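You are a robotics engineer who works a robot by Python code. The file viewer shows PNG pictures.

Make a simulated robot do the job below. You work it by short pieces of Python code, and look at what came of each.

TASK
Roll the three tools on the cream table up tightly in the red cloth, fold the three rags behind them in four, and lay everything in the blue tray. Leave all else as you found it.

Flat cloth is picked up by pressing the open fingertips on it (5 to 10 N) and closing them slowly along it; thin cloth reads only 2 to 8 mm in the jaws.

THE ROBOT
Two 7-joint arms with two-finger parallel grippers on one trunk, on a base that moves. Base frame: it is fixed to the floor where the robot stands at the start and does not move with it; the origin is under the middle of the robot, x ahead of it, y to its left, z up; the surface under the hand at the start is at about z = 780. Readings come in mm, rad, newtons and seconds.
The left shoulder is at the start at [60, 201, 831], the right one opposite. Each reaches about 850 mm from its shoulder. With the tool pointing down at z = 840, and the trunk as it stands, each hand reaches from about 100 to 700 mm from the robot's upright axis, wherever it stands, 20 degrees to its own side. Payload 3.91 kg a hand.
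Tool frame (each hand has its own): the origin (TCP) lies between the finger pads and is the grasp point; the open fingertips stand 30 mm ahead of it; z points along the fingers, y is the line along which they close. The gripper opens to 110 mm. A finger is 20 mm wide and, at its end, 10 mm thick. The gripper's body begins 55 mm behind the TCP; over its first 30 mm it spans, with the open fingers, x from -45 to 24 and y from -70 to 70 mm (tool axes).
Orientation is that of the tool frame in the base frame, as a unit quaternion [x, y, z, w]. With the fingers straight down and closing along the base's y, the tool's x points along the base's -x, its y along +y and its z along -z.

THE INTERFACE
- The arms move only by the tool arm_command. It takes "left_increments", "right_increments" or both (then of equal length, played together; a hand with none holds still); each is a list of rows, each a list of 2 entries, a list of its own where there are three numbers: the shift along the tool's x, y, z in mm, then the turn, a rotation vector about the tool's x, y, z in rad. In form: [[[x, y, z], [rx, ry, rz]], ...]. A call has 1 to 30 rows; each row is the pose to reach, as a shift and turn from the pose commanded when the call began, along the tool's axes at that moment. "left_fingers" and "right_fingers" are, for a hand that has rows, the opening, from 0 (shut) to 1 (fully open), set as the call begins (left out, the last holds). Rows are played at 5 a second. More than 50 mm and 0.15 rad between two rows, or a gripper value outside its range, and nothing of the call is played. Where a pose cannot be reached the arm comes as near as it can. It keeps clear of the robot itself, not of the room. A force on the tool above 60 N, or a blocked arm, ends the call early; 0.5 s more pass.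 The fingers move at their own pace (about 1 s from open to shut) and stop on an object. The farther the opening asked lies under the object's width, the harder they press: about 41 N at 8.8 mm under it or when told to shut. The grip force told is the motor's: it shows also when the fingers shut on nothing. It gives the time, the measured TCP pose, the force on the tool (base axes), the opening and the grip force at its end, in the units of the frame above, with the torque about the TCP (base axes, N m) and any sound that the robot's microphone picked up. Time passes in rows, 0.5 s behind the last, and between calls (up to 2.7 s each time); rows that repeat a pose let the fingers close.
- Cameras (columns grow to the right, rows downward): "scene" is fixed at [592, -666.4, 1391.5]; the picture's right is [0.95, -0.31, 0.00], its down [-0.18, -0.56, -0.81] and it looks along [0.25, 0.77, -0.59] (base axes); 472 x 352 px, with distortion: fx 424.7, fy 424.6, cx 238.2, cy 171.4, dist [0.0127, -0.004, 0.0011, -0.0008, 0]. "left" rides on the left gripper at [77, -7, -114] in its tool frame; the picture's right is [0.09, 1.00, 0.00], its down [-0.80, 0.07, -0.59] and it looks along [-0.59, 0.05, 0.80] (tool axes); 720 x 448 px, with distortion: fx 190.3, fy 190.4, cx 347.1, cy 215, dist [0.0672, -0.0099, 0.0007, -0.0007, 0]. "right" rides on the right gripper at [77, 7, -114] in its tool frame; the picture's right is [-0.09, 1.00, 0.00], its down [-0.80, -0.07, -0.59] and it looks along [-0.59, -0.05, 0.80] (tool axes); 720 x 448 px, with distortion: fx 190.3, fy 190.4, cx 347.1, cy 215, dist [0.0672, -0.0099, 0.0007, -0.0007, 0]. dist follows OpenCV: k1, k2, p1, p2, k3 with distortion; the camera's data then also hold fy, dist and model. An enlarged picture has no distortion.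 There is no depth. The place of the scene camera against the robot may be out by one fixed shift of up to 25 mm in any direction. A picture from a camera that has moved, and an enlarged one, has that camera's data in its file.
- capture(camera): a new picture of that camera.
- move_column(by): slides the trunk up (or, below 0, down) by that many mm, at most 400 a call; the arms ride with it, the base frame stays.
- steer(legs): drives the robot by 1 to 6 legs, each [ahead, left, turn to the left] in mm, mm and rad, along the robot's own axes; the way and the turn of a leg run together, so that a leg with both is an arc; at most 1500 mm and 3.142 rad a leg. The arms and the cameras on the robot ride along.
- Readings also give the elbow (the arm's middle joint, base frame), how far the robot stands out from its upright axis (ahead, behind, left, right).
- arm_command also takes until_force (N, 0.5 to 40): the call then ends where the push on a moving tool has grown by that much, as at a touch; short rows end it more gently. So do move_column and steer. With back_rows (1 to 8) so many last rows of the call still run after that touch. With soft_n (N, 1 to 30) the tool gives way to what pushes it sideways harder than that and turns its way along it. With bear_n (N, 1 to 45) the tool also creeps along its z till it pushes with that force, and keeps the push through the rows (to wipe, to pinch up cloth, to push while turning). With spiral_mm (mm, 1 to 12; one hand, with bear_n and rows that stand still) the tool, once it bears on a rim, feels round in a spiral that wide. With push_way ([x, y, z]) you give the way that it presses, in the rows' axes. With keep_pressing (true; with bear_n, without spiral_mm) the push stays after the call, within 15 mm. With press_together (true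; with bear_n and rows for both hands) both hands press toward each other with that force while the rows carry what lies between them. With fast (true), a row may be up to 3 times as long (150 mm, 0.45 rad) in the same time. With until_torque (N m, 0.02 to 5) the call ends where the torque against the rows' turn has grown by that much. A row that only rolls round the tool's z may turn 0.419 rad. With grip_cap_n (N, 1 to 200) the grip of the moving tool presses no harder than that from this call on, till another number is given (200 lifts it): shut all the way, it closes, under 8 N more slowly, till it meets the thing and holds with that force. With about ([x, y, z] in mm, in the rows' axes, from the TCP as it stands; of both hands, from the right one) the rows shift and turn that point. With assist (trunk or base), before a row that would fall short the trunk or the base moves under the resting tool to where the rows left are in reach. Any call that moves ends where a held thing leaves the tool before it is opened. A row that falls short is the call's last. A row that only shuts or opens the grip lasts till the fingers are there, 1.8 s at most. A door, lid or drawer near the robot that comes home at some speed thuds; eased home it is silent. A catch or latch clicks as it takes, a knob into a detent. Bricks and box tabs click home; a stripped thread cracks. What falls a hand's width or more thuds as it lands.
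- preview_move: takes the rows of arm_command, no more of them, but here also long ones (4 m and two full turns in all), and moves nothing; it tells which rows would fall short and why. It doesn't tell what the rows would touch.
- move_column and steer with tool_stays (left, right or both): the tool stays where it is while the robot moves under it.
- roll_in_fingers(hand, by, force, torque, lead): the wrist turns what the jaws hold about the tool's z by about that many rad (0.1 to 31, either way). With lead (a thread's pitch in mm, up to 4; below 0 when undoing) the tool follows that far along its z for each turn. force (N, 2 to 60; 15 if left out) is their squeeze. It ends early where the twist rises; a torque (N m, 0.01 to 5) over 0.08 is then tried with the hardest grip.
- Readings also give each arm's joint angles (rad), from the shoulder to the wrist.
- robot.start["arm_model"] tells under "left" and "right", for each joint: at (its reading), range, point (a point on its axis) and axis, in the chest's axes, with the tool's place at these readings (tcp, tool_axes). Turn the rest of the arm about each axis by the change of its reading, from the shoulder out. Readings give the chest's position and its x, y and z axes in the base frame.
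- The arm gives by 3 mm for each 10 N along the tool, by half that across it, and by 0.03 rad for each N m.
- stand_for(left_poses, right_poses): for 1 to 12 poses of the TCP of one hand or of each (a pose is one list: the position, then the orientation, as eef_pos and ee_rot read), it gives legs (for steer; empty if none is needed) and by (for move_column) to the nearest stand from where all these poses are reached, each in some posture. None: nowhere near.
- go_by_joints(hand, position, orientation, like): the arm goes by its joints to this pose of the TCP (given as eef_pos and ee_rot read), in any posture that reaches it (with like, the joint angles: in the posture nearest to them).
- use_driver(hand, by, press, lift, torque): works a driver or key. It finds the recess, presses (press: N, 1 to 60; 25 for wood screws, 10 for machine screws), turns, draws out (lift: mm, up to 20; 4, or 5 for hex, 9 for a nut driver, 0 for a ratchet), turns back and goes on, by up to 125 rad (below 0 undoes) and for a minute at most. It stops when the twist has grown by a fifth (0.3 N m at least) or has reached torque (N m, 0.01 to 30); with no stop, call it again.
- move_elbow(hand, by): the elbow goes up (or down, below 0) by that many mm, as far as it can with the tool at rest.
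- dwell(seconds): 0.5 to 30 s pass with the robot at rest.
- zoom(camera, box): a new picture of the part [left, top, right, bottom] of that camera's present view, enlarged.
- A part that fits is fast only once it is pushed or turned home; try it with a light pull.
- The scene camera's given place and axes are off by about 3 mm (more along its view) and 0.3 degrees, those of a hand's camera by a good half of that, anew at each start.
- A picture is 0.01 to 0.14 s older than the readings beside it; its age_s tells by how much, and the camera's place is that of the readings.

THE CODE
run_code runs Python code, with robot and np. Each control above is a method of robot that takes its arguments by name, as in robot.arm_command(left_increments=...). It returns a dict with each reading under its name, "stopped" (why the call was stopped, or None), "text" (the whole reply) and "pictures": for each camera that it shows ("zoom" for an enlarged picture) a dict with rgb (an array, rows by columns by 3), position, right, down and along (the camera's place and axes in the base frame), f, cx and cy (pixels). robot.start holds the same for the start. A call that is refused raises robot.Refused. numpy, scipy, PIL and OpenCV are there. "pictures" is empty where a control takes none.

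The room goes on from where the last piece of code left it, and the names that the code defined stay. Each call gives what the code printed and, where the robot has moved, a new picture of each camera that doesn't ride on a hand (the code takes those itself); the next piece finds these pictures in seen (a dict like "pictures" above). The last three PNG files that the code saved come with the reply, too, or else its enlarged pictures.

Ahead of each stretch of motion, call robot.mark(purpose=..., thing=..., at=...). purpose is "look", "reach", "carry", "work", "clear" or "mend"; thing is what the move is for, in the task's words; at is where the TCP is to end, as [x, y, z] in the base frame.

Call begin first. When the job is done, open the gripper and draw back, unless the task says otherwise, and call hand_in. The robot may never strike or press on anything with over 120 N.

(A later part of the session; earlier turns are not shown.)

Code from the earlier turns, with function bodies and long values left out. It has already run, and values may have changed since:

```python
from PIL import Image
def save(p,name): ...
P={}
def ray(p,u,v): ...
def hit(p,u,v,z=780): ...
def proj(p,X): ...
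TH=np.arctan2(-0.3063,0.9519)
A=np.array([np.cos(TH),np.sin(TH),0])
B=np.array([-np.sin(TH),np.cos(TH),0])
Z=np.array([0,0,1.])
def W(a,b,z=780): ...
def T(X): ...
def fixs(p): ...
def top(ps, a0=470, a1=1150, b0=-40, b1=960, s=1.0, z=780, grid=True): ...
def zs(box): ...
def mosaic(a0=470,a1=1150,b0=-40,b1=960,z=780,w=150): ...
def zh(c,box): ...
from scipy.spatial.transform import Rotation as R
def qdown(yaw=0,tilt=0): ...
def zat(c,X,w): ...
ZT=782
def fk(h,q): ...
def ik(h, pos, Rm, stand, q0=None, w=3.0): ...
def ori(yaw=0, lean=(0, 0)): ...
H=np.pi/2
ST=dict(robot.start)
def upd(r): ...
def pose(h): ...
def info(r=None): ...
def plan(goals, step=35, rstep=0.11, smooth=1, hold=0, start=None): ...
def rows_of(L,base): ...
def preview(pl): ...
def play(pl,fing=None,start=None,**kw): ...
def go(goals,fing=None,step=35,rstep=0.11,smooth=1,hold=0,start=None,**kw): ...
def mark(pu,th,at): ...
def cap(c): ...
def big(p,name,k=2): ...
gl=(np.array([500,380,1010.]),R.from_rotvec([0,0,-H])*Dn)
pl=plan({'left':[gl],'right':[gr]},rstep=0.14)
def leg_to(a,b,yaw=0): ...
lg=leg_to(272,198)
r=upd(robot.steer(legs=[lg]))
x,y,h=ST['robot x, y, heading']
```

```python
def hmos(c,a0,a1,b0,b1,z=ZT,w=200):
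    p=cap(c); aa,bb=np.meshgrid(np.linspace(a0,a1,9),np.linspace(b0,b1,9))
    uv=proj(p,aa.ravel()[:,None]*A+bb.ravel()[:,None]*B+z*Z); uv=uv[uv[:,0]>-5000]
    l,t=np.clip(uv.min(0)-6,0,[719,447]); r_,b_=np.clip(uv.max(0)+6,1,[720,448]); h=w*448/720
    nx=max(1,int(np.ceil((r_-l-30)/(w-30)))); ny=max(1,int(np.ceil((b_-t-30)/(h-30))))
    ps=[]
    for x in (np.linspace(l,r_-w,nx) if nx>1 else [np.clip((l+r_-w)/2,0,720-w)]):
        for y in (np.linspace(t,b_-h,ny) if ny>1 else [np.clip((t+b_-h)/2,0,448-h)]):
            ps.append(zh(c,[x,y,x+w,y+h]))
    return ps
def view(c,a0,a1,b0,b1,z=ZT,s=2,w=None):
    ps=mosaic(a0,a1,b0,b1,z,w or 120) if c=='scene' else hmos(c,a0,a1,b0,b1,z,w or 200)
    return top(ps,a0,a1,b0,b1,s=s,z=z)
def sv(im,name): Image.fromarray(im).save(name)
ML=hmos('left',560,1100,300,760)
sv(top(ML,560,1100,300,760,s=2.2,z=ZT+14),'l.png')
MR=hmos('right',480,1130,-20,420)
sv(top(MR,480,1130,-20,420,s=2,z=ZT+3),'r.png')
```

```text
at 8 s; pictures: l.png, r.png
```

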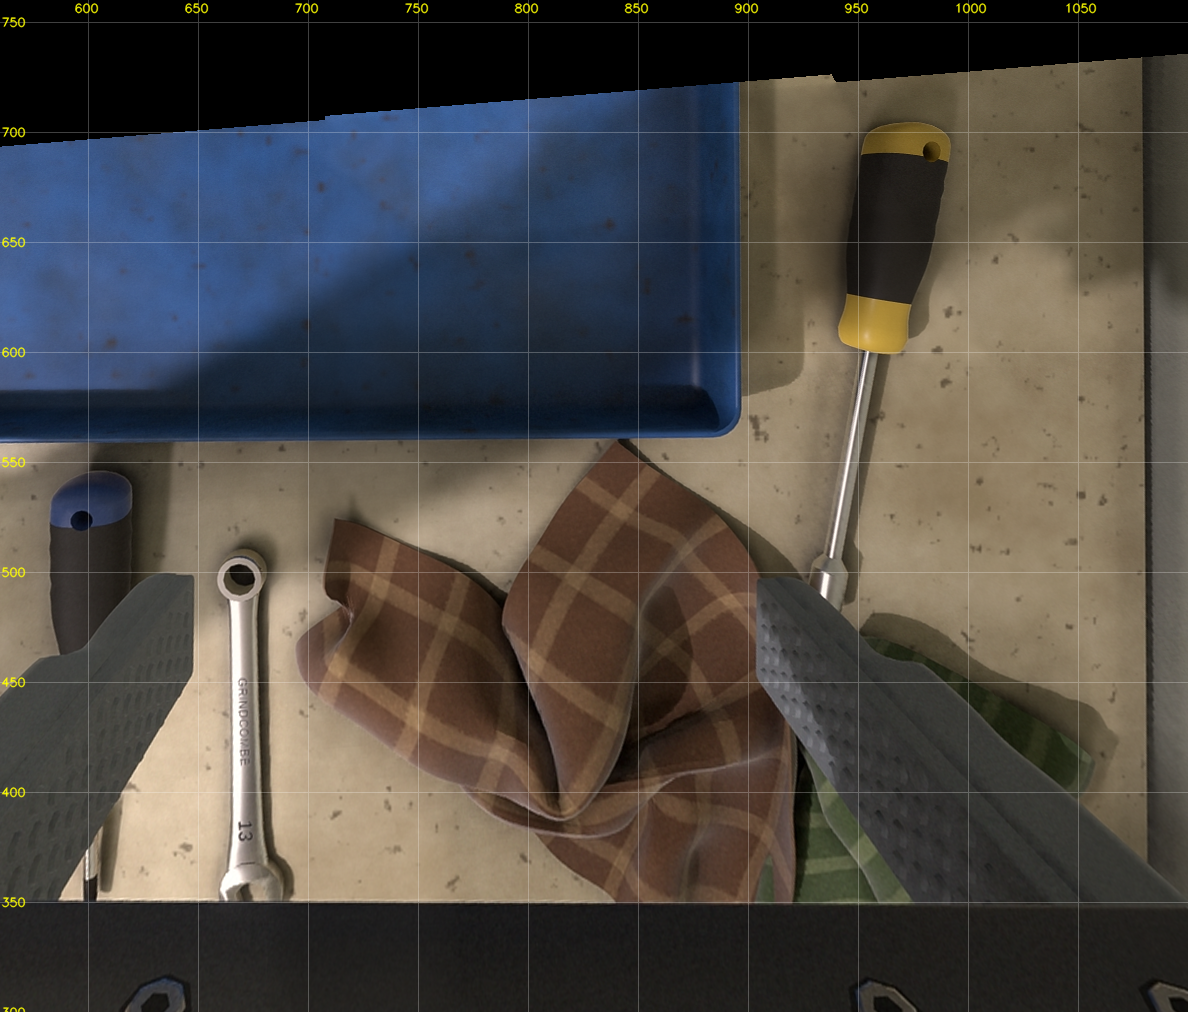

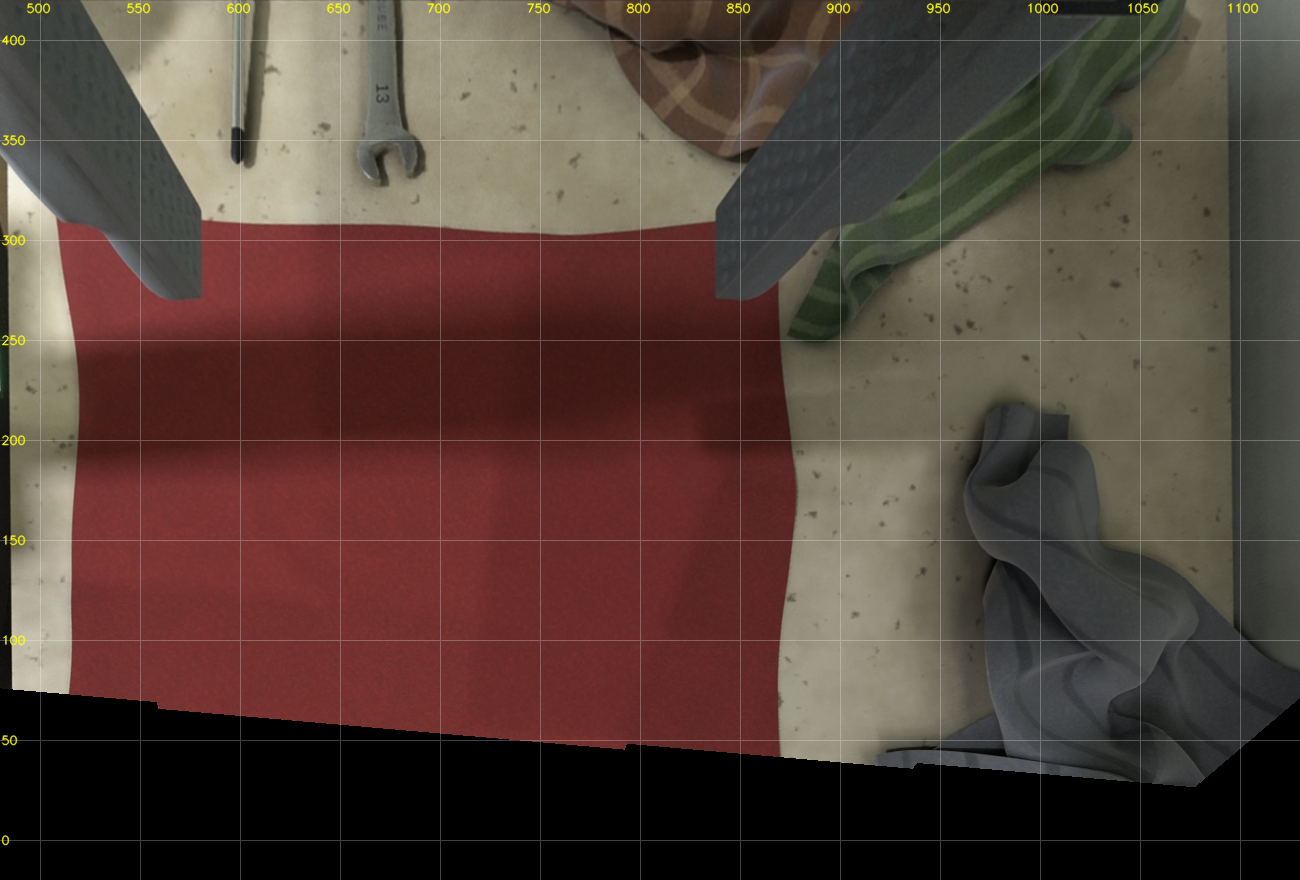

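```python
OR=ori(H); OL=ori(-H)
mark('reach','wrench',W(671.5,410,ZT+31))
r=go({'right':[(W(671.5,410,ZT+100),OR),(W(671.5,410,ZT+42),OR)]},fing={'right':38}); info()
r=go({'right':[(W(671.5,410,ZT+24),OR)]},step=3,smooth=0,until_force=3); info()
big(cap('right'),'r.png',1.5)
```

```text
["right joints allow a turn about the tool's z of: [4.189, -2.793]"]
t=11.2 stop=None
 left: [ 772.8  574.5 1011.8] z[ 0. -0. -1.] x[ 0.01  1.   -0.  ] F[ 0.  -0.1 -0.1] w=110.0 g=0.0 q=[ 0.25  0.4   0.13  1.17 -0.4   1.52 -1.7 ]
 right: [670.2 410.4 824. ] z[ 0. -0. -1.] x[-0. -1.  0.] F[2.  3.9 2.7] w=37.8 g=0.1 q=[-0.8   1.14  0.18  1.19 -0.42  1.14 -0.44]
STOPPED stopped in row 7 (right hand): the force on the tool changed by as much as was asked; the commanded pose now lies on the row's line, as far along as the tool got
["right joints allow a turn about the tool's z of: [4.189, -2.793]", "stopped in row 7 (right hand): the force on the tool changed by as much as was asked; the commanded pose now lies on the row's line, as far along as the tool got"]
t=13.3 stop=stopped in row 7 (right hand): the force on the tool changed by as much as was asked; the commanded pose now lies on the row's line, as far along as the tool got
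 left: [ 772.9  574.6 1011.7] z[ 0. -0. -1.] x[ 0.01  1.   -0.  ] F[ 0.2 -0.2 -0.1] w=110.0 g=0.0 q=[ 0.25  0.4   0.13  1.17 -0.4   1.52 -1.7 ]
 right: [671.9 409.7 810.2] z[ 0. -0. -1.] x[ 0.01 -1.    0.  ] F[0.3 0.2 0.2] w=37.8 g=0.1 q=[-0.79  1.16  0.18  1.19 -0.43  1.12 -0.44]
at 13 s; pictures: scene, r.png
```

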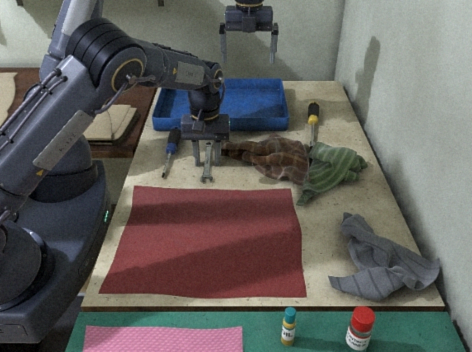

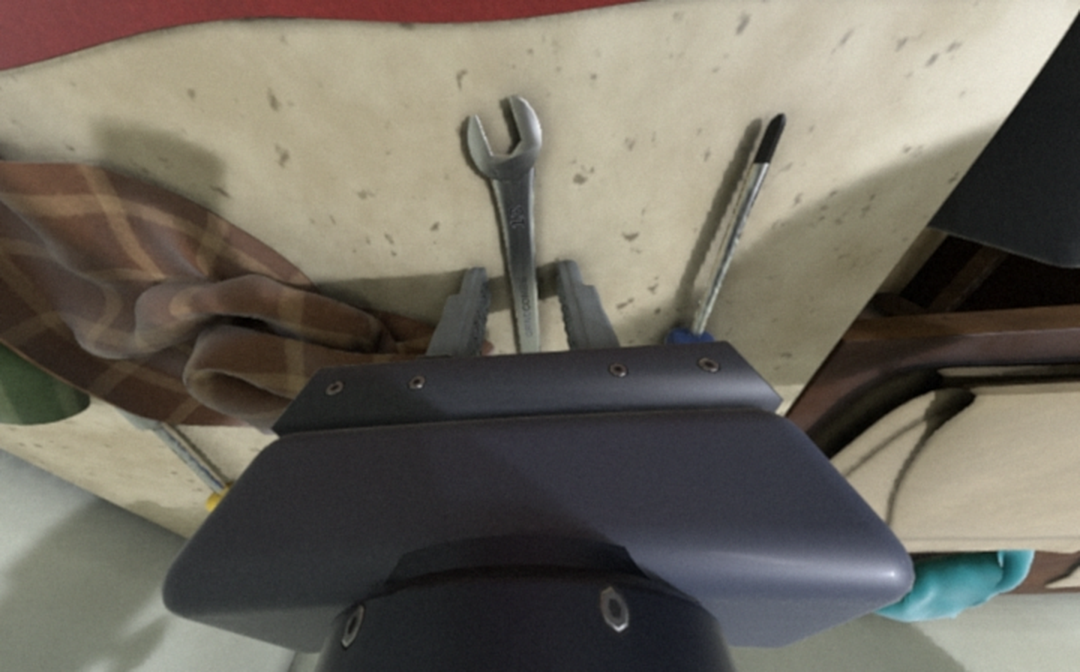

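```python
ZT=780
def close(h,w=0,n=1,d=None,**kw):
    hs=[h] if isinstance(h,str) else h
    a={}
    for x in hs:
        dd=[0,0,0] if d is None else [float(v) for v in pose(x)[1].inv().apply(d)]
        a[x+'_increments']=[[dd,[0,0,0]]]*n; a[x+'_fingers']=w/110
    r=upd(robot.arm_command(**a,**kw))
    if r['stopped']: print('STOPPED',r['stopped'])
    return r
close('right',0,n=3,d=0.7*Z); info()
if ST['right_grip_width']>8:
    mark('carry','wrench',W(634,179,ZT+35))
    r=go({'right':[(W(671,405,ZT+75),OR),(W(634,185,ZT+75),OR),(W(634,179,ZT+36),OR,3)]}); info()
    big(cap('right'),'r.png',1.5)
```

```text
t=14.6 stop=None
 left: [ 772.8  574.5 1011.8] z[ 0. -0. -1.] x[ 0.01  1.   -0.  ] F[ 0.1 -0.1 -0.1] w=110.0 g=0.0 q=[ 0.25  0.4   0.13  1.17 -0.4   1.52 -1.7 ]
 right: [671.7 410.1 810.7] z[-0.    0.01 -1.  ] x[ 0.01 -1.   -0.01] F[-0.1  0.1  0.4] w=13.0 g=41.5 q=[-0.79  1.16  0.18  1.2  -0.42  1.11 -0.45]
["right joints allow a turn about the tool's z of: [4.887, -2.967]"]
t=17.7 stop=None
 left: [ 772.8  574.3 1011.8] z[ 0. -0. -1.] x[ 0.01  1.   -0.  ] F[ 0.3 -0.1  0.2] w=110.0 g=0.0 q=[ 0.26  0.4   0.13  1.17 -0.4   1.52 -1.7 ]
 right: [634.1 178.2 816.7] z[-0. -0. -1.] x[-0. -1.  0.] F[-0.1 -0.1 -0.8] w=13.0 g=40.6 q=[-0.49  0.64  0.11  1.97 -0.51  0.81 -0.58]
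at 18 s; pictures: scene, r.png
```

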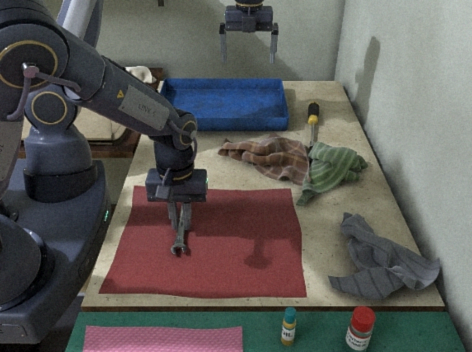

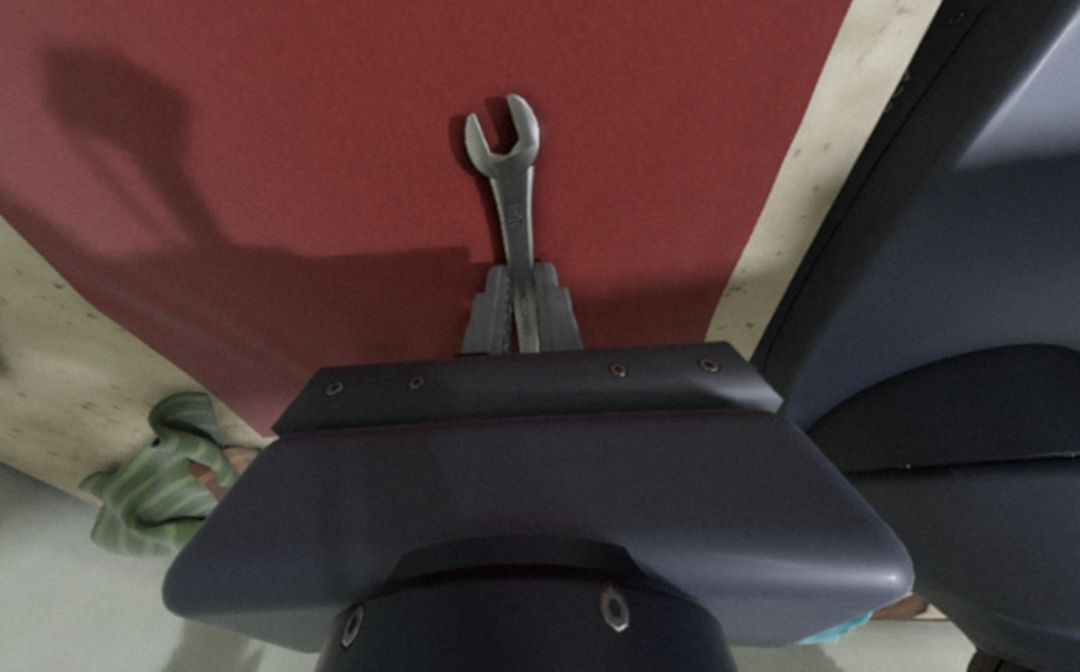

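```python
go({'right':[(W(634,179,ZT+33.5),OR)]},smooth=0)
mark('clear','wrench',W(634,179,ZT+70))
close('right',30,n=1)
mark('reach','blue screwdriver',W(601,508,ZT+33))
pl=plan({'right':[(W(634,185,ZT+85),ori(H-0.1)),(W(615,350,ZT+120),ori(0)),(W(601,500,ZT+105),ori(-H+.05)),(W(601,508,ZT+85),ori(-H))]},rstep=0.135)
preview(pl); play(pl,fing={'right':54}); info()
big(cap('right'),'r.png',1.5)
sv(view('right',540,700,380,560,z=ZT+14,s=4),'v.png')
```

```text
["right joints allow a turn about the tool's z of: [4.887, -2.967]"]
preview: every row is in reach
["right joints allow a turn about the tool's z of: [0.524, -5.934]"]
t=25.2 stop=None
 left: [ 772.7  574.4 1011.8] z[ 0. -0. -1.] x[ 0.01  1.   -0.  ] F[-0.  -0.3  0. ] w=110.0 g=0.1 q=[ 0.25  0.4   0.13  1.17 -0.4   1.53 -1.7 ]
 right: [600.2 508.4 865.6] z[-0.01 -0.   -1.  ] x[-0.01  1.   -0.  ] F[-4.2 -7.9 -5.5] w=54.0 g=0.1 q=[-1.26  1.3  -0.42  0.87  0.25  1.34  2.54]
at 25 s; pictures: scene, r.png, v.png
```

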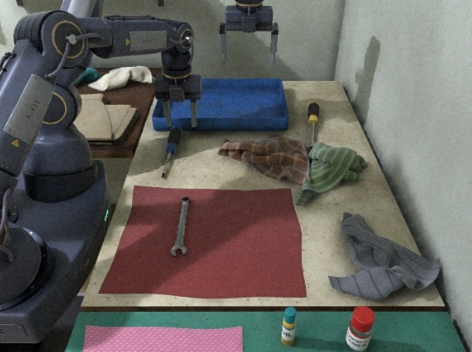

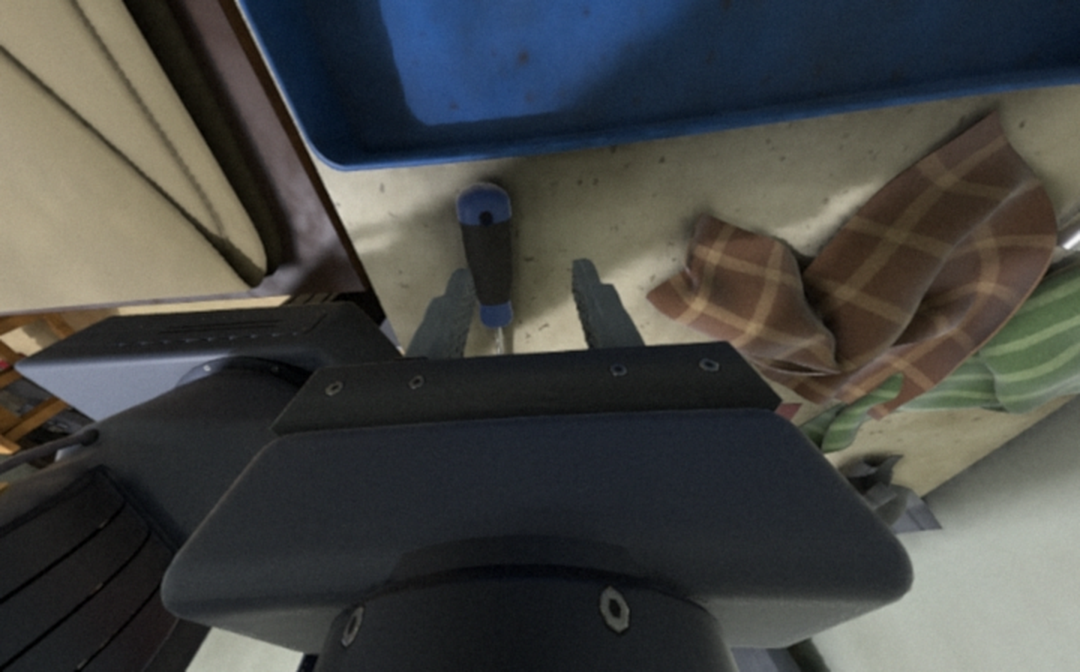

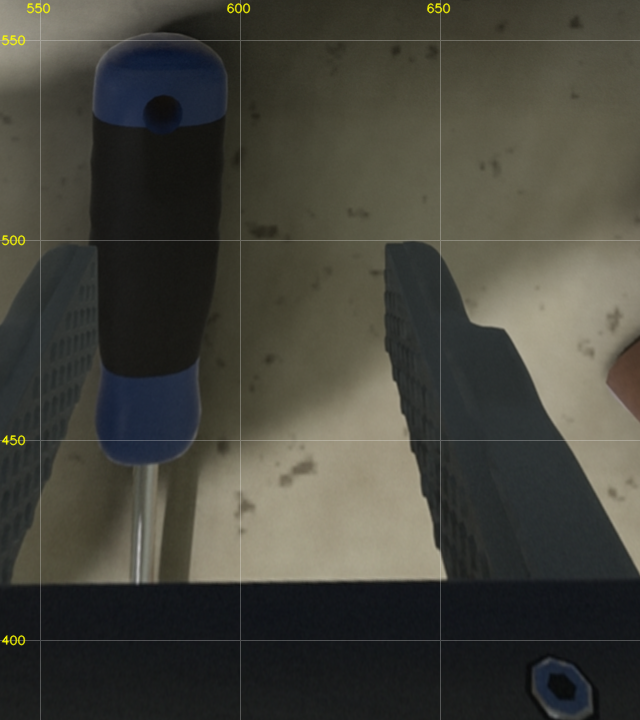

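```python
o=ori(-H-0.03)
mark('reach','blue screwdriver',W(579.5,514,ZT+33))
go({'right':[(W(579.5,514,ZT+68),o),(W(579.5,514,ZT+33),o,2)]},step=20); info()
close('right',0,n=3); info()
big(cap('right'),'r.png',1.5)
mark('carry','blue screwdriver',W(662,77,ZT+36))
if ST['right_grip_width']>20:
    pl=plan({'right':[(W(585,505,ZT+110),ori(-H+0.1)),(W(630,290,ZT+125),ori(0)),(W(662,82,ZT+95),ori(H-0.03)),(W(662,77,ZT+55),OR,3)]},rstep=0.135)
    preview(pl); play(pl); info()
    sv(view('right',580,740,10,200,z=ZT+8,s=4),'v.png')
    sv(view('scene',500,800,0,330,z=ZT+5,s=2.5),'s.png')
```

```text
["right joints allow a turn about the tool's z of: [0.524, -6.109]"]
t=26.7 stop=None
 left: [ 772.8  574.5 1011.7] z[ 0. -0. -1.] x[ 0.01  1.   -0.  ] F[-0.1 -0.3  0. ] w=110.0 g=0.2 q=[ 0.25  0.4   0.13  1.17 -0.4   1.53 -1.7 ]
 right: [579.8 513.7 813. ] z[-0.  0. -1.] x[0.03 1.   0.  ] F[-4.2 -7.9 -5.5] w=54.0 g=0.1 q=[-1.3   1.34 -0.41  0.96  0.27  1.2   2.6 ]
t=27.9 stop=None
 left: [ 772.8  574.5 1011.7] z[ 0. -0. -1.] x[ 0.01  1.   -0.  ] F[ 0.1 -0.4  0. ] w=110.0 g=0.0 q=[ 0.25  0.4   0.13  1.17 -0.4   1.53 -1.7 ]
 right: [579.6 513.7 813.1] z[-0.  0. -1.] x[0.03 1.   0.  ] F[-4.3 -7.8 -5.6] w=33.2 g=40.6 q=[-1.3   1.34 -0.41  0.96  0.27  1.2   2.6 ]
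preview: right hand would fall short: row 15, 16 (row 15: joint 6, 7 at its end (1 is at the shoulder); short by 4.0 mm and 0.838 rad; another posture of the arm reaches the last pose; with assist the robot looks for a place from which the rows are in reach)
["right joints allow a turn about the tool's z of: [5.236, -2.618]"]
t=34.8 stop=None
 left: [ 772.8  574.  1011.9] z[ 0. -0. -1.] x[ 0.01  1.   -0.  ] F[ 0.3 -0.2  0.1] w=110.0 g=0.1 q=[ 0.26  0.4   0.13  1.17 -0.4   1.52 -1.7 ]
 right: [661.5  76.4 834.3] z[ 0. -0. -1.] x[-0.01 -1.    0.  ] F[ 0.3 -0.  -0.7] w=33.2 g=40.6 q=[-0.28  0.47  0.04  2.01 -0.48  0.84 -0.89]
at 35 s; pictures: scene, r.png, v.png, s.png
```

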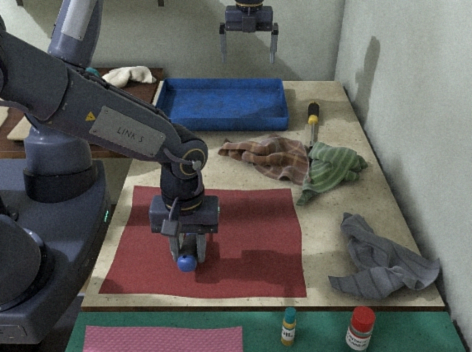

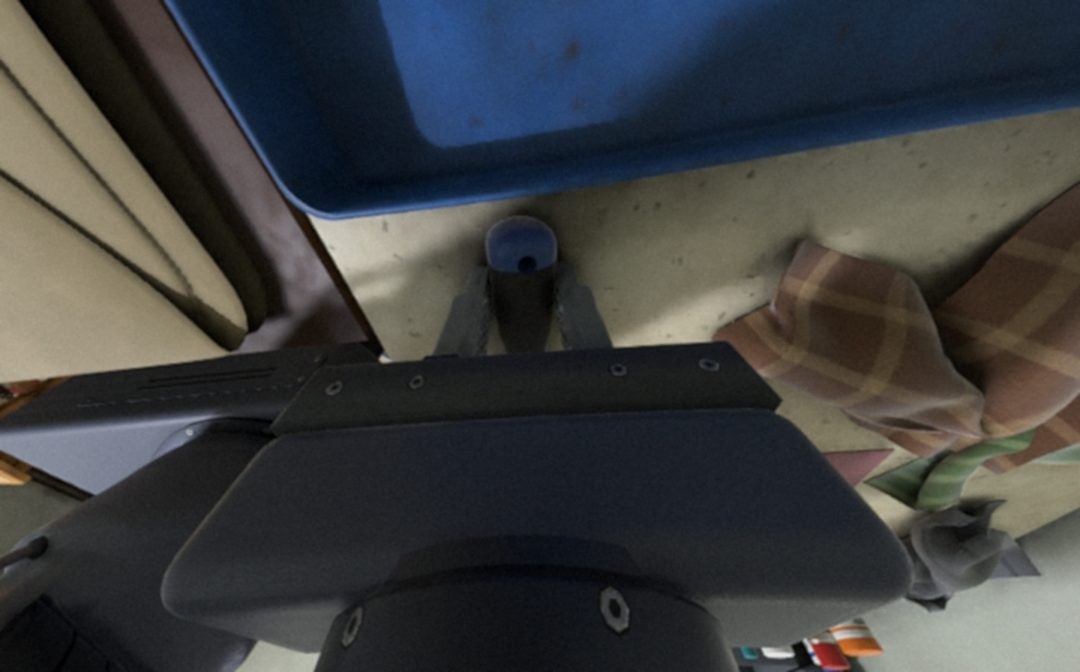

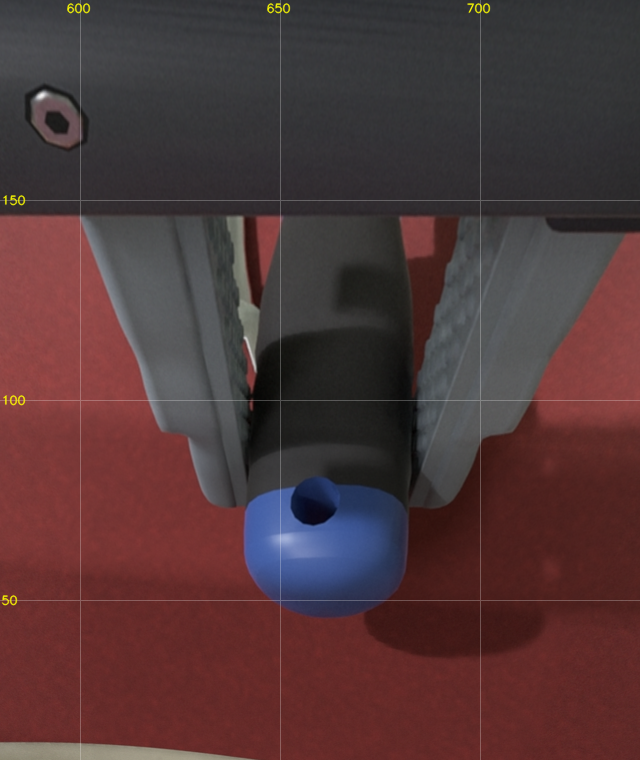

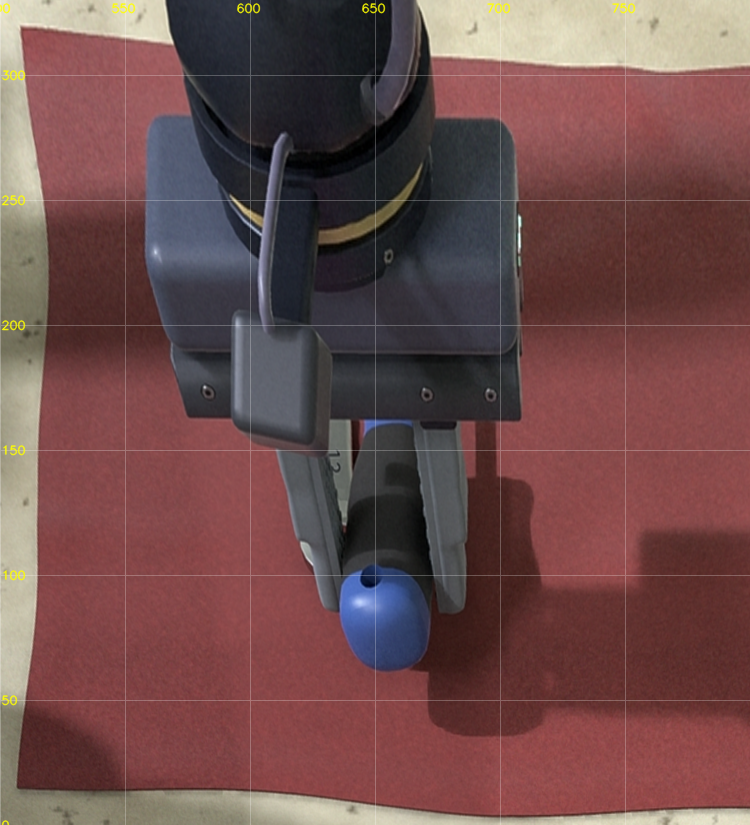

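```python
go({'right':[(W(664,77,ZT+36),OR,2)]},step=10,smooth=0); info()
mark('clear','blue screwdriver',W(545,85,ZT+90))
close('right',44,n=1)
oy=R.from_rotvec(-0.12*B)*ori(-H-0.17,(0.06,0.33))
zy=oy.apply([0,0,1]); hy=W(966,650,ZT+16); gy=hy-zy*17
print(T(zy),T(oy.apply([0,1,0])),T(gy))
pl=plan({'left':[(W(860,590,960),R.from_rotvec((oy*OL.inv()).as_rotvec()*.5)*OL),(gy-zy*75,oy),(gy,oy)]}); preview(pl)
for la,lb in[(0.12,0.33),(0.2,0.33),(0.25,.4)]:
    o=R.from_rotvec(-la*B)*ori(-H-0.17,(0.06,lb)); z_=o.apply([0,0,1])
    print(la,lb,ik('left',hy-z_*17,o.as_matrix(),(271.5,198,0,950))[1])
```

```text
["right joints allow a turn about the tool's z of: [5.236, -2.618]"]
t=35.6 stop=None
 left: [ 772.8  574.1 1011.8] z[ 0. -0. -1.] x[ 0.01  1.   -0.  ] F[ 0.1 -0.3  0. ] w=110.0 g=0.1 q=[ 0.26  0.4   0.13  1.17 -0.4   1.52 -1.7 ]
 right: [664.6  77.4 816.1] z[-0.  0. -1.] x[ 0. -1. -0.] F[ 0.2  0.1 -0.7] w=33.2 g=40.4 q=[-0.29  0.52  0.    2.02 -0.48  0.78 -0.9 ]
[ 0.17149916  0.32384721 -0.93043593] [ 0.97801129 -0.16972257  0.12119474] [963.08451423 644.4945974  811.81741082]
preview: every row is in reach
0.12 0.33 0.01378939185857675
0.2 0.33 0.009952183297573344
0.25 0.4 0.008427147547982307
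at 36 s; pictures: scene
```

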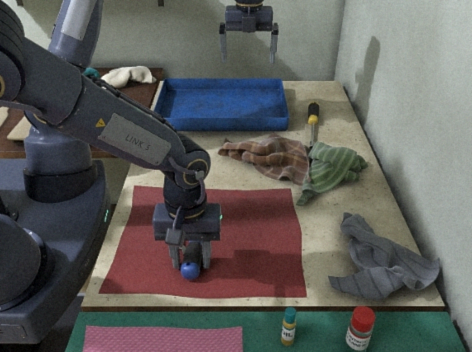

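```python
def low(p,o,w):
    c=np.array([[sx*10,sy*(w/2+t),30] for sx in(-1,1) for sy in(-1,1) for t in(0,10)]); return (p+o.apply(c))[:,2].min()
for la,lb in[(0.05,0.15),(0.08,0.2),(0.1,0.2),(0.1,.25),(0.15,0.15),(0.15,.2)]:
    o=R.from_rotvec(-la*B)*ori(-H-0.17,(0.17*lb,lb)); z_=o.apply([0,0,1]); g=hy-z_*19
    q,e,_=ik('left',g,o.as_matrix(),(271.5,198,0,950)); print(la,lb,round(e,1),q.round(2),low(g,o,52).round(1))
```

```text
0.05 0.15 7.4 [ 0.28  1.32 -0.1   0.08 -0.36  1.48 -2.06] 781.8
0.08 0.2 0.1 [ 0.27  1.3  -0.08  0.15 -0.41  1.43 -2.03] 780.3
0.1 0.2 0.0 [ 0.27  1.24 -0.04  0.27 -0.46  1.35 -2.  ] 779.6
0.1 0.25 0.0 [ 0.26  1.2  -0.03  0.37 -0.53  1.29 -1.94] 779.3
0.15 0.15 0.0 [ 0.3   1.19  0.03  0.37 -0.46  1.28 -1.99] 778.2
0.15 0.2 0.0 [ 0.29  1.15  0.03  0.45 -0.52  1.23 -1.94] 777.9
at 36 s; pictures: none, as the robot has not moved
```

```python
oy=R.from_rotvec(-0.09*B)*ori(-H-0.17,(0.17*.23,0.23)); zy=oy.apply([0,0,1]); gy=hy-zy*21
mark('reach','yellow nut driver',gy)
om=R.from_rotvec((oy*OL.inv()).as_rotvec()*.5)*OL
pl=plan({'left':[(W(830,595,975),om),(gy-zy*65,oy)],'right':[(W(664,77,ZT+95),OR),(W(545,85,ZT+85),OR)]}); preview(pl)
play(pl,fing={'left':54}); info()
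sv(view('left',900,1040,560,740,z=ZT+16,s=4),'v.png')
sv(view('scene',500,1100,0,740,z=ZT+10,s=1.5),'s.png')
```

```text
preview: every row is in reach
["left joints allow a turn about the tool's z of: [1.047, -5.061]", "right joints allow a turn about the tool's z of: [3.84, -2.443]"]
t=39.0 stop=None
 left: [954.9 630.5 878.8] z[ 0.12  0.22 -0.97] x[0.14 0.96 0.24] F[ 0.1 -0.3  0. ] w=53.5 g=0.1 q=[ 0.24  1.07  0.07  0.43 -0.6   1.4  -1.92]
 right: [544.6  84.5 864.7] z[-0.  0. -1.] x[ 0. -1. -0.] F[ 0.2 -0.  -0.1] w=44.1 g=0.1 q=[-0.43  0.18  0.11  2.33 -0.42  0.86 -0.72]
at 39 s; pictures: scene, v.png, s.png
```

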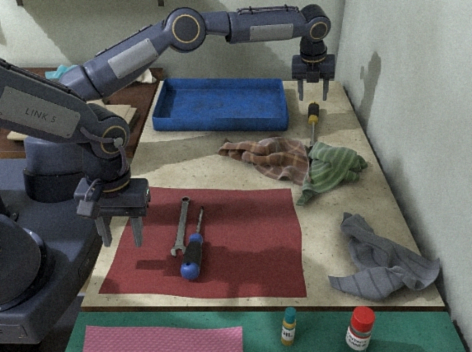

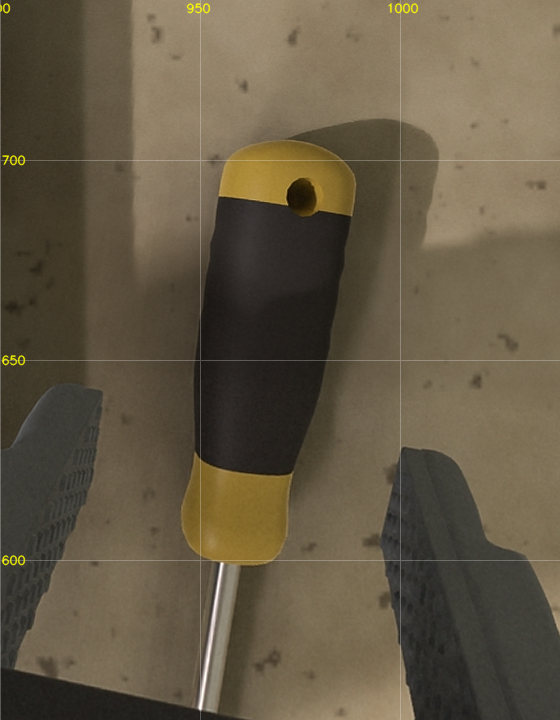

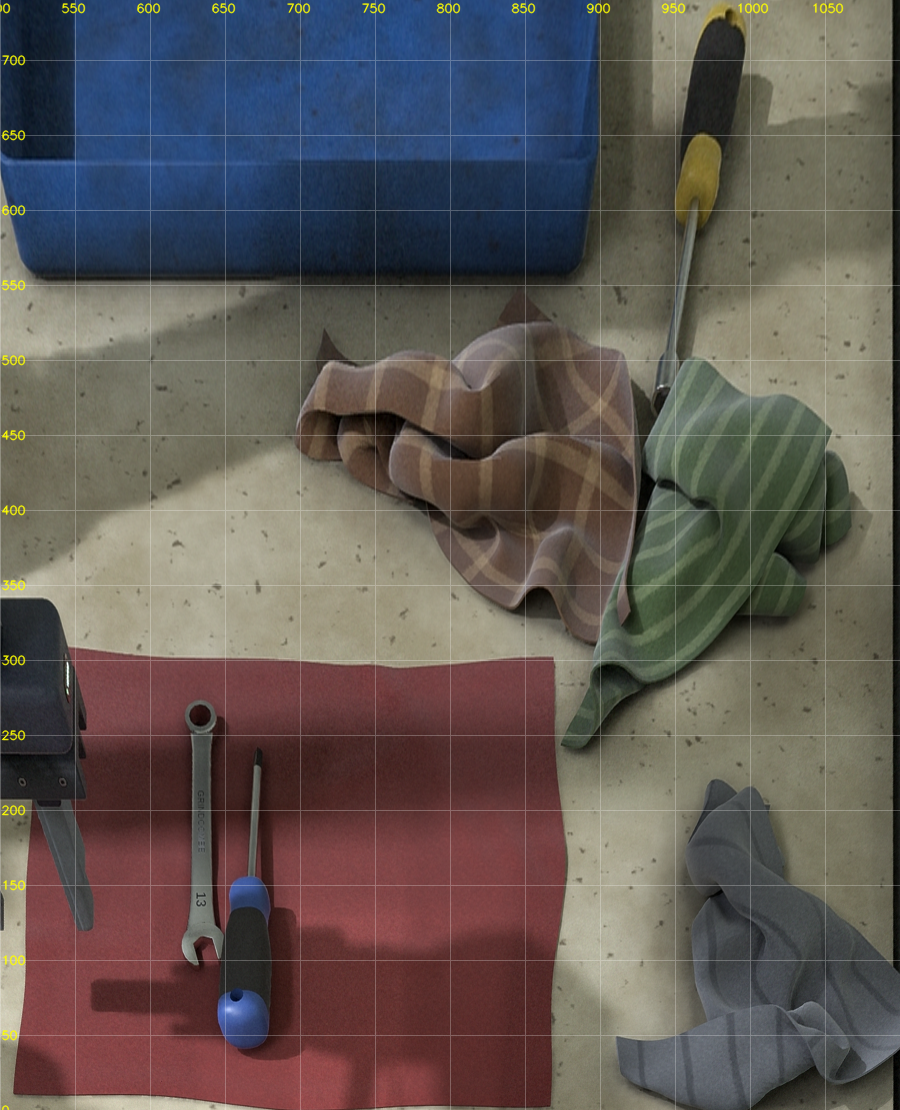

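```python
oy=R.from_rotvec(-0.09*B)*ori(-H-0.15,(0.15*.3,0.3)); zy=oy.apply([0,0,1]); hy=W(970,679,ZT+16); gy=hy-zy*22
print(low(gy,oy,54))
pl=plan({'left':[(gy-zy*42,oy),(gy,oy,3)]},step=25); r=preview(pl)
if 'every row' in r['text']:
    mark('reach','yellow nut driver',gy)
    play(pl); info(); close('left',0,n=3); info()
    big(cap('left'),'l.png',1.5)
```

```text
782.0486962267785
preview: every row is in reach
["left joints allow a turn about the tool's z of: [1.047, -4.887]"]
t=40.8 stop=None
 left: [968.1 672.8 817.2] z[ 0.13  0.3  -0.95] x[0.12 0.94 0.31] F[ 0.2 -0.3 -0.2] w=53.5 g=0.0 q=[ 0.3   1.25  0.04  0.25 -0.63  1.33 -1.96]
 right: [544.7  84.4 864.7] z[-0.  0. -1.] x[ 0. -1. -0.] F[ 0.1  0.1 -0.1] w=44.1 g=0.0 q=[-0.43  0.18  0.11  2.33 -0.42  0.86 -0.72]
t=41.9 stop=None
 left: [967.8 672.8 817.3] z[ 0.13  0.3  -0.95] x[0.12 0.94 0.31] F[-0.1  0.1 -0.1] w=33.0 g=41.3 q=[ 0.3   1.25  0.04  0.24 -0.63  1.34 -1.97]
 right: [544.7  84.5 864.8] z[-0.  0. -1.] x[ 0. -1. -0.] F[-0.1  0.1 -0.1] w=44.1 g=0.2 q=[-0.43  0.18  0.11  2.33 -0.42  0.86 -0.72]
at 42 s; pictures: scene, l.png
```

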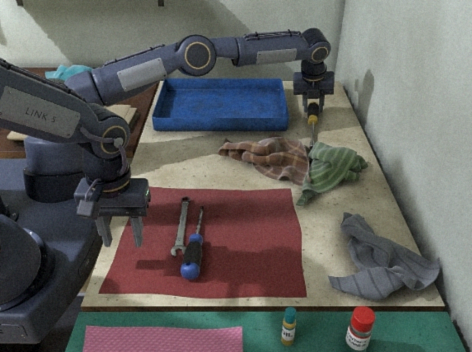

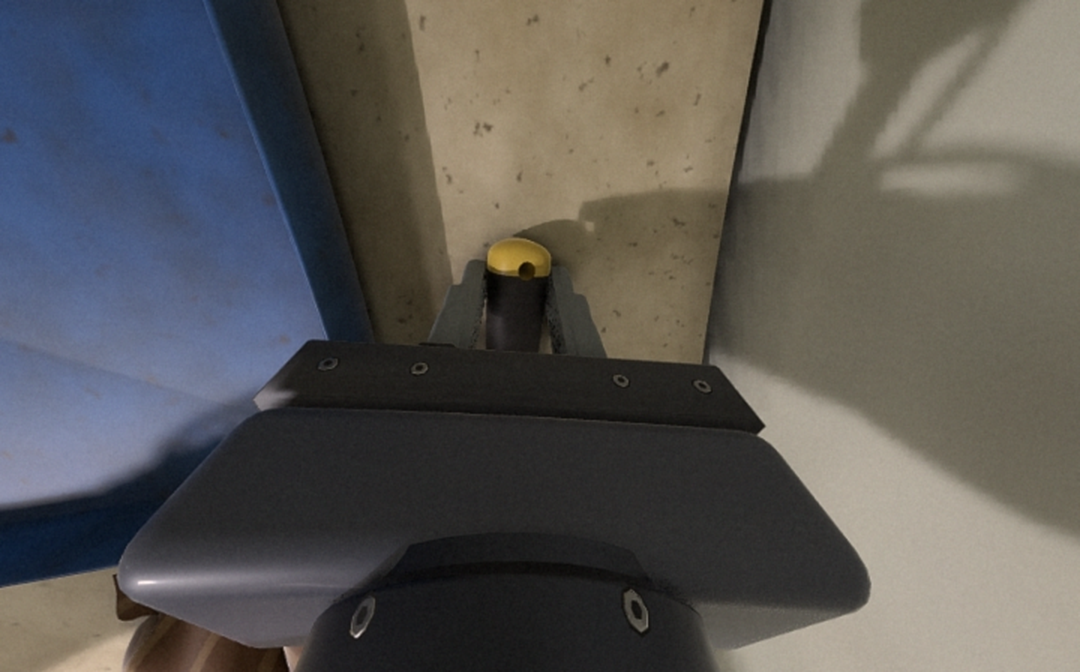

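```python
op=R.from_rotvec(0.09*B)*R.from_rotvec(0.15*Z)*oy; zp=op.apply([0,0,1]); print(T(zp),T(op.apply([0,1,0])))
gp=W(693,258,ZT+19)-zp*22
mark('carry','yellow nut driver',gp)
pl=plan({'left':[(gy+W(-3,6,45),oy),(gy+W(-25,-10,100),oy),(gp+W(8,15,85),op),(gp+W(0,0,28),op,3)]}); r=preview(pl)
play(pl); info()
sv(view('left',600,760,170,330,z=ZT+6,s=4),'v.png')
sv(view('scene',560,800,0,330,z=ZT+47,s=3),'s.png')
```

```text
[-0.00110816  0.31151588 -0.9502403 ] [ 9.99998949e-01 -5.42889568e-04 -1.34416732e-03]
preview: every row is in reach
["left joints allow a turn about the tool's z of: [2.618, -4.538]"]
t=47.4 stop=None
 left: [693.  250.6 846. ] z[ 0.    0.31 -0.95] x[0.   0.95 0.31] F[ 0.4  0.1 -1. ] w=33.0 g=41.2 q=[-0.51  0.73  0.08  1.72 -0.65  1.2  -0.59]
 right: [544.7  83.7 864.6] z[-0.    0.01 -1.  ] x[ 0.   -1.   -0.01] F[0.1 0.1 0. ] w=44.1 g=0.1 q=[-0.43  0.18  0.11  2.33 -0.42  0.87 -0.73]
at 47 s; pictures: scene, v.png, s.png
```

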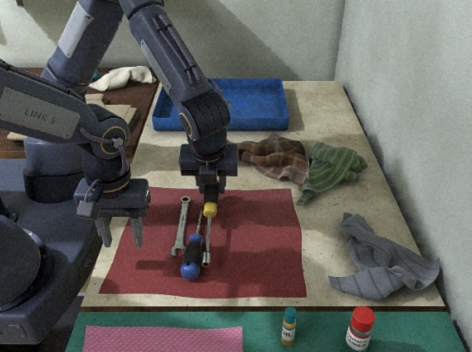

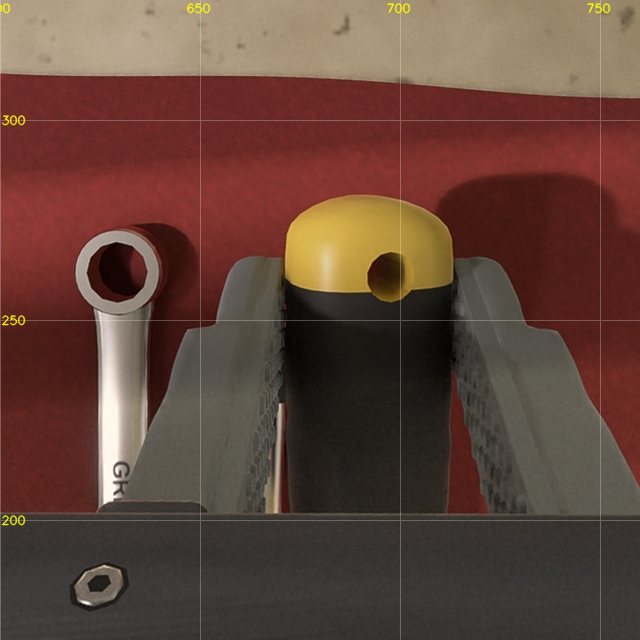

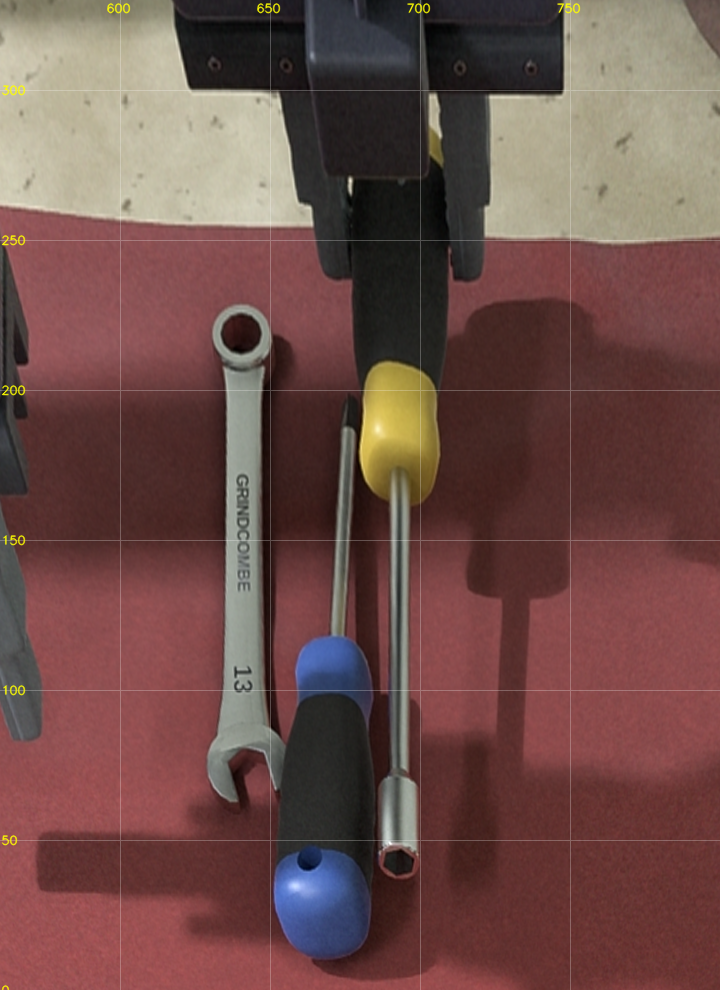

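```python
gp=gp+W(0,1,0)
go({'left':[(gp,op)]},step=5,smooth=0,until_force=3); info()
mark('clear','yellow nut driver',W(545,245,ZT+85))
close('left',41,n=1)
p,_=pose('left')
go({'left':[(p+W(0,0,55),op),(W(545,245,ZT+85),OL)]}); info()
sv(view('scene',490,900,0,330,z=ZT+3,s=2.5),'s.png')
sv(np.vstack([view('left',480,720,170,330,z=ZT+3,s=4),view('right',480,720,0,150,z=ZT+3,s=4)]),'v.png')
```

```text
["left joints allow a turn about the tool's z of: [2.793, -4.538]"]
t=49.0 stop=None
 left: [693.4 252.4 819.9] z[-0.    0.31 -0.95] x[-0.    0.95  0.31] F[-0.1 -0.  -0.9] w=33.0 g=41.1 q=[-0.49  0.78  0.07  1.74 -0.67  1.13 -0.56]
 right: [544.8  83.6 864.6] z[-0.    0.01 -1.  ] x[ 0.   -1.   -0.01] F[ 0.1  0.1 -0.1] w=44.1 g=0.1 q=[-0.43  0.18  0.11  2.33 -0.42  0.87 -0.73]
["left joints allow a turn about the tool's z of: [3.316, -4.363]"]
t=52.0 stop=None
 left: [544.8 245.7 864.7] z[ 0.01 -0.   -1.  ] x[-0.  1. -0.] F[-0.4 -0.3  0. ] w=40.9 g=0.0 q=[-0.51  0.33  0.24  2.24 -0.44  0.88 -0.49]
 right: [544.7  83.8 864.6] z[-0.    0.01 -1.  ] x[ 0.   -1.   -0.01] F[ 0.   0.  -0.2] w=44.1 g=0.1 q=[-0.43  0.18  0.11  2.33 -0.42  0.87 -0.73]
at 52 s; pictures: scene, s.png, v.png
```

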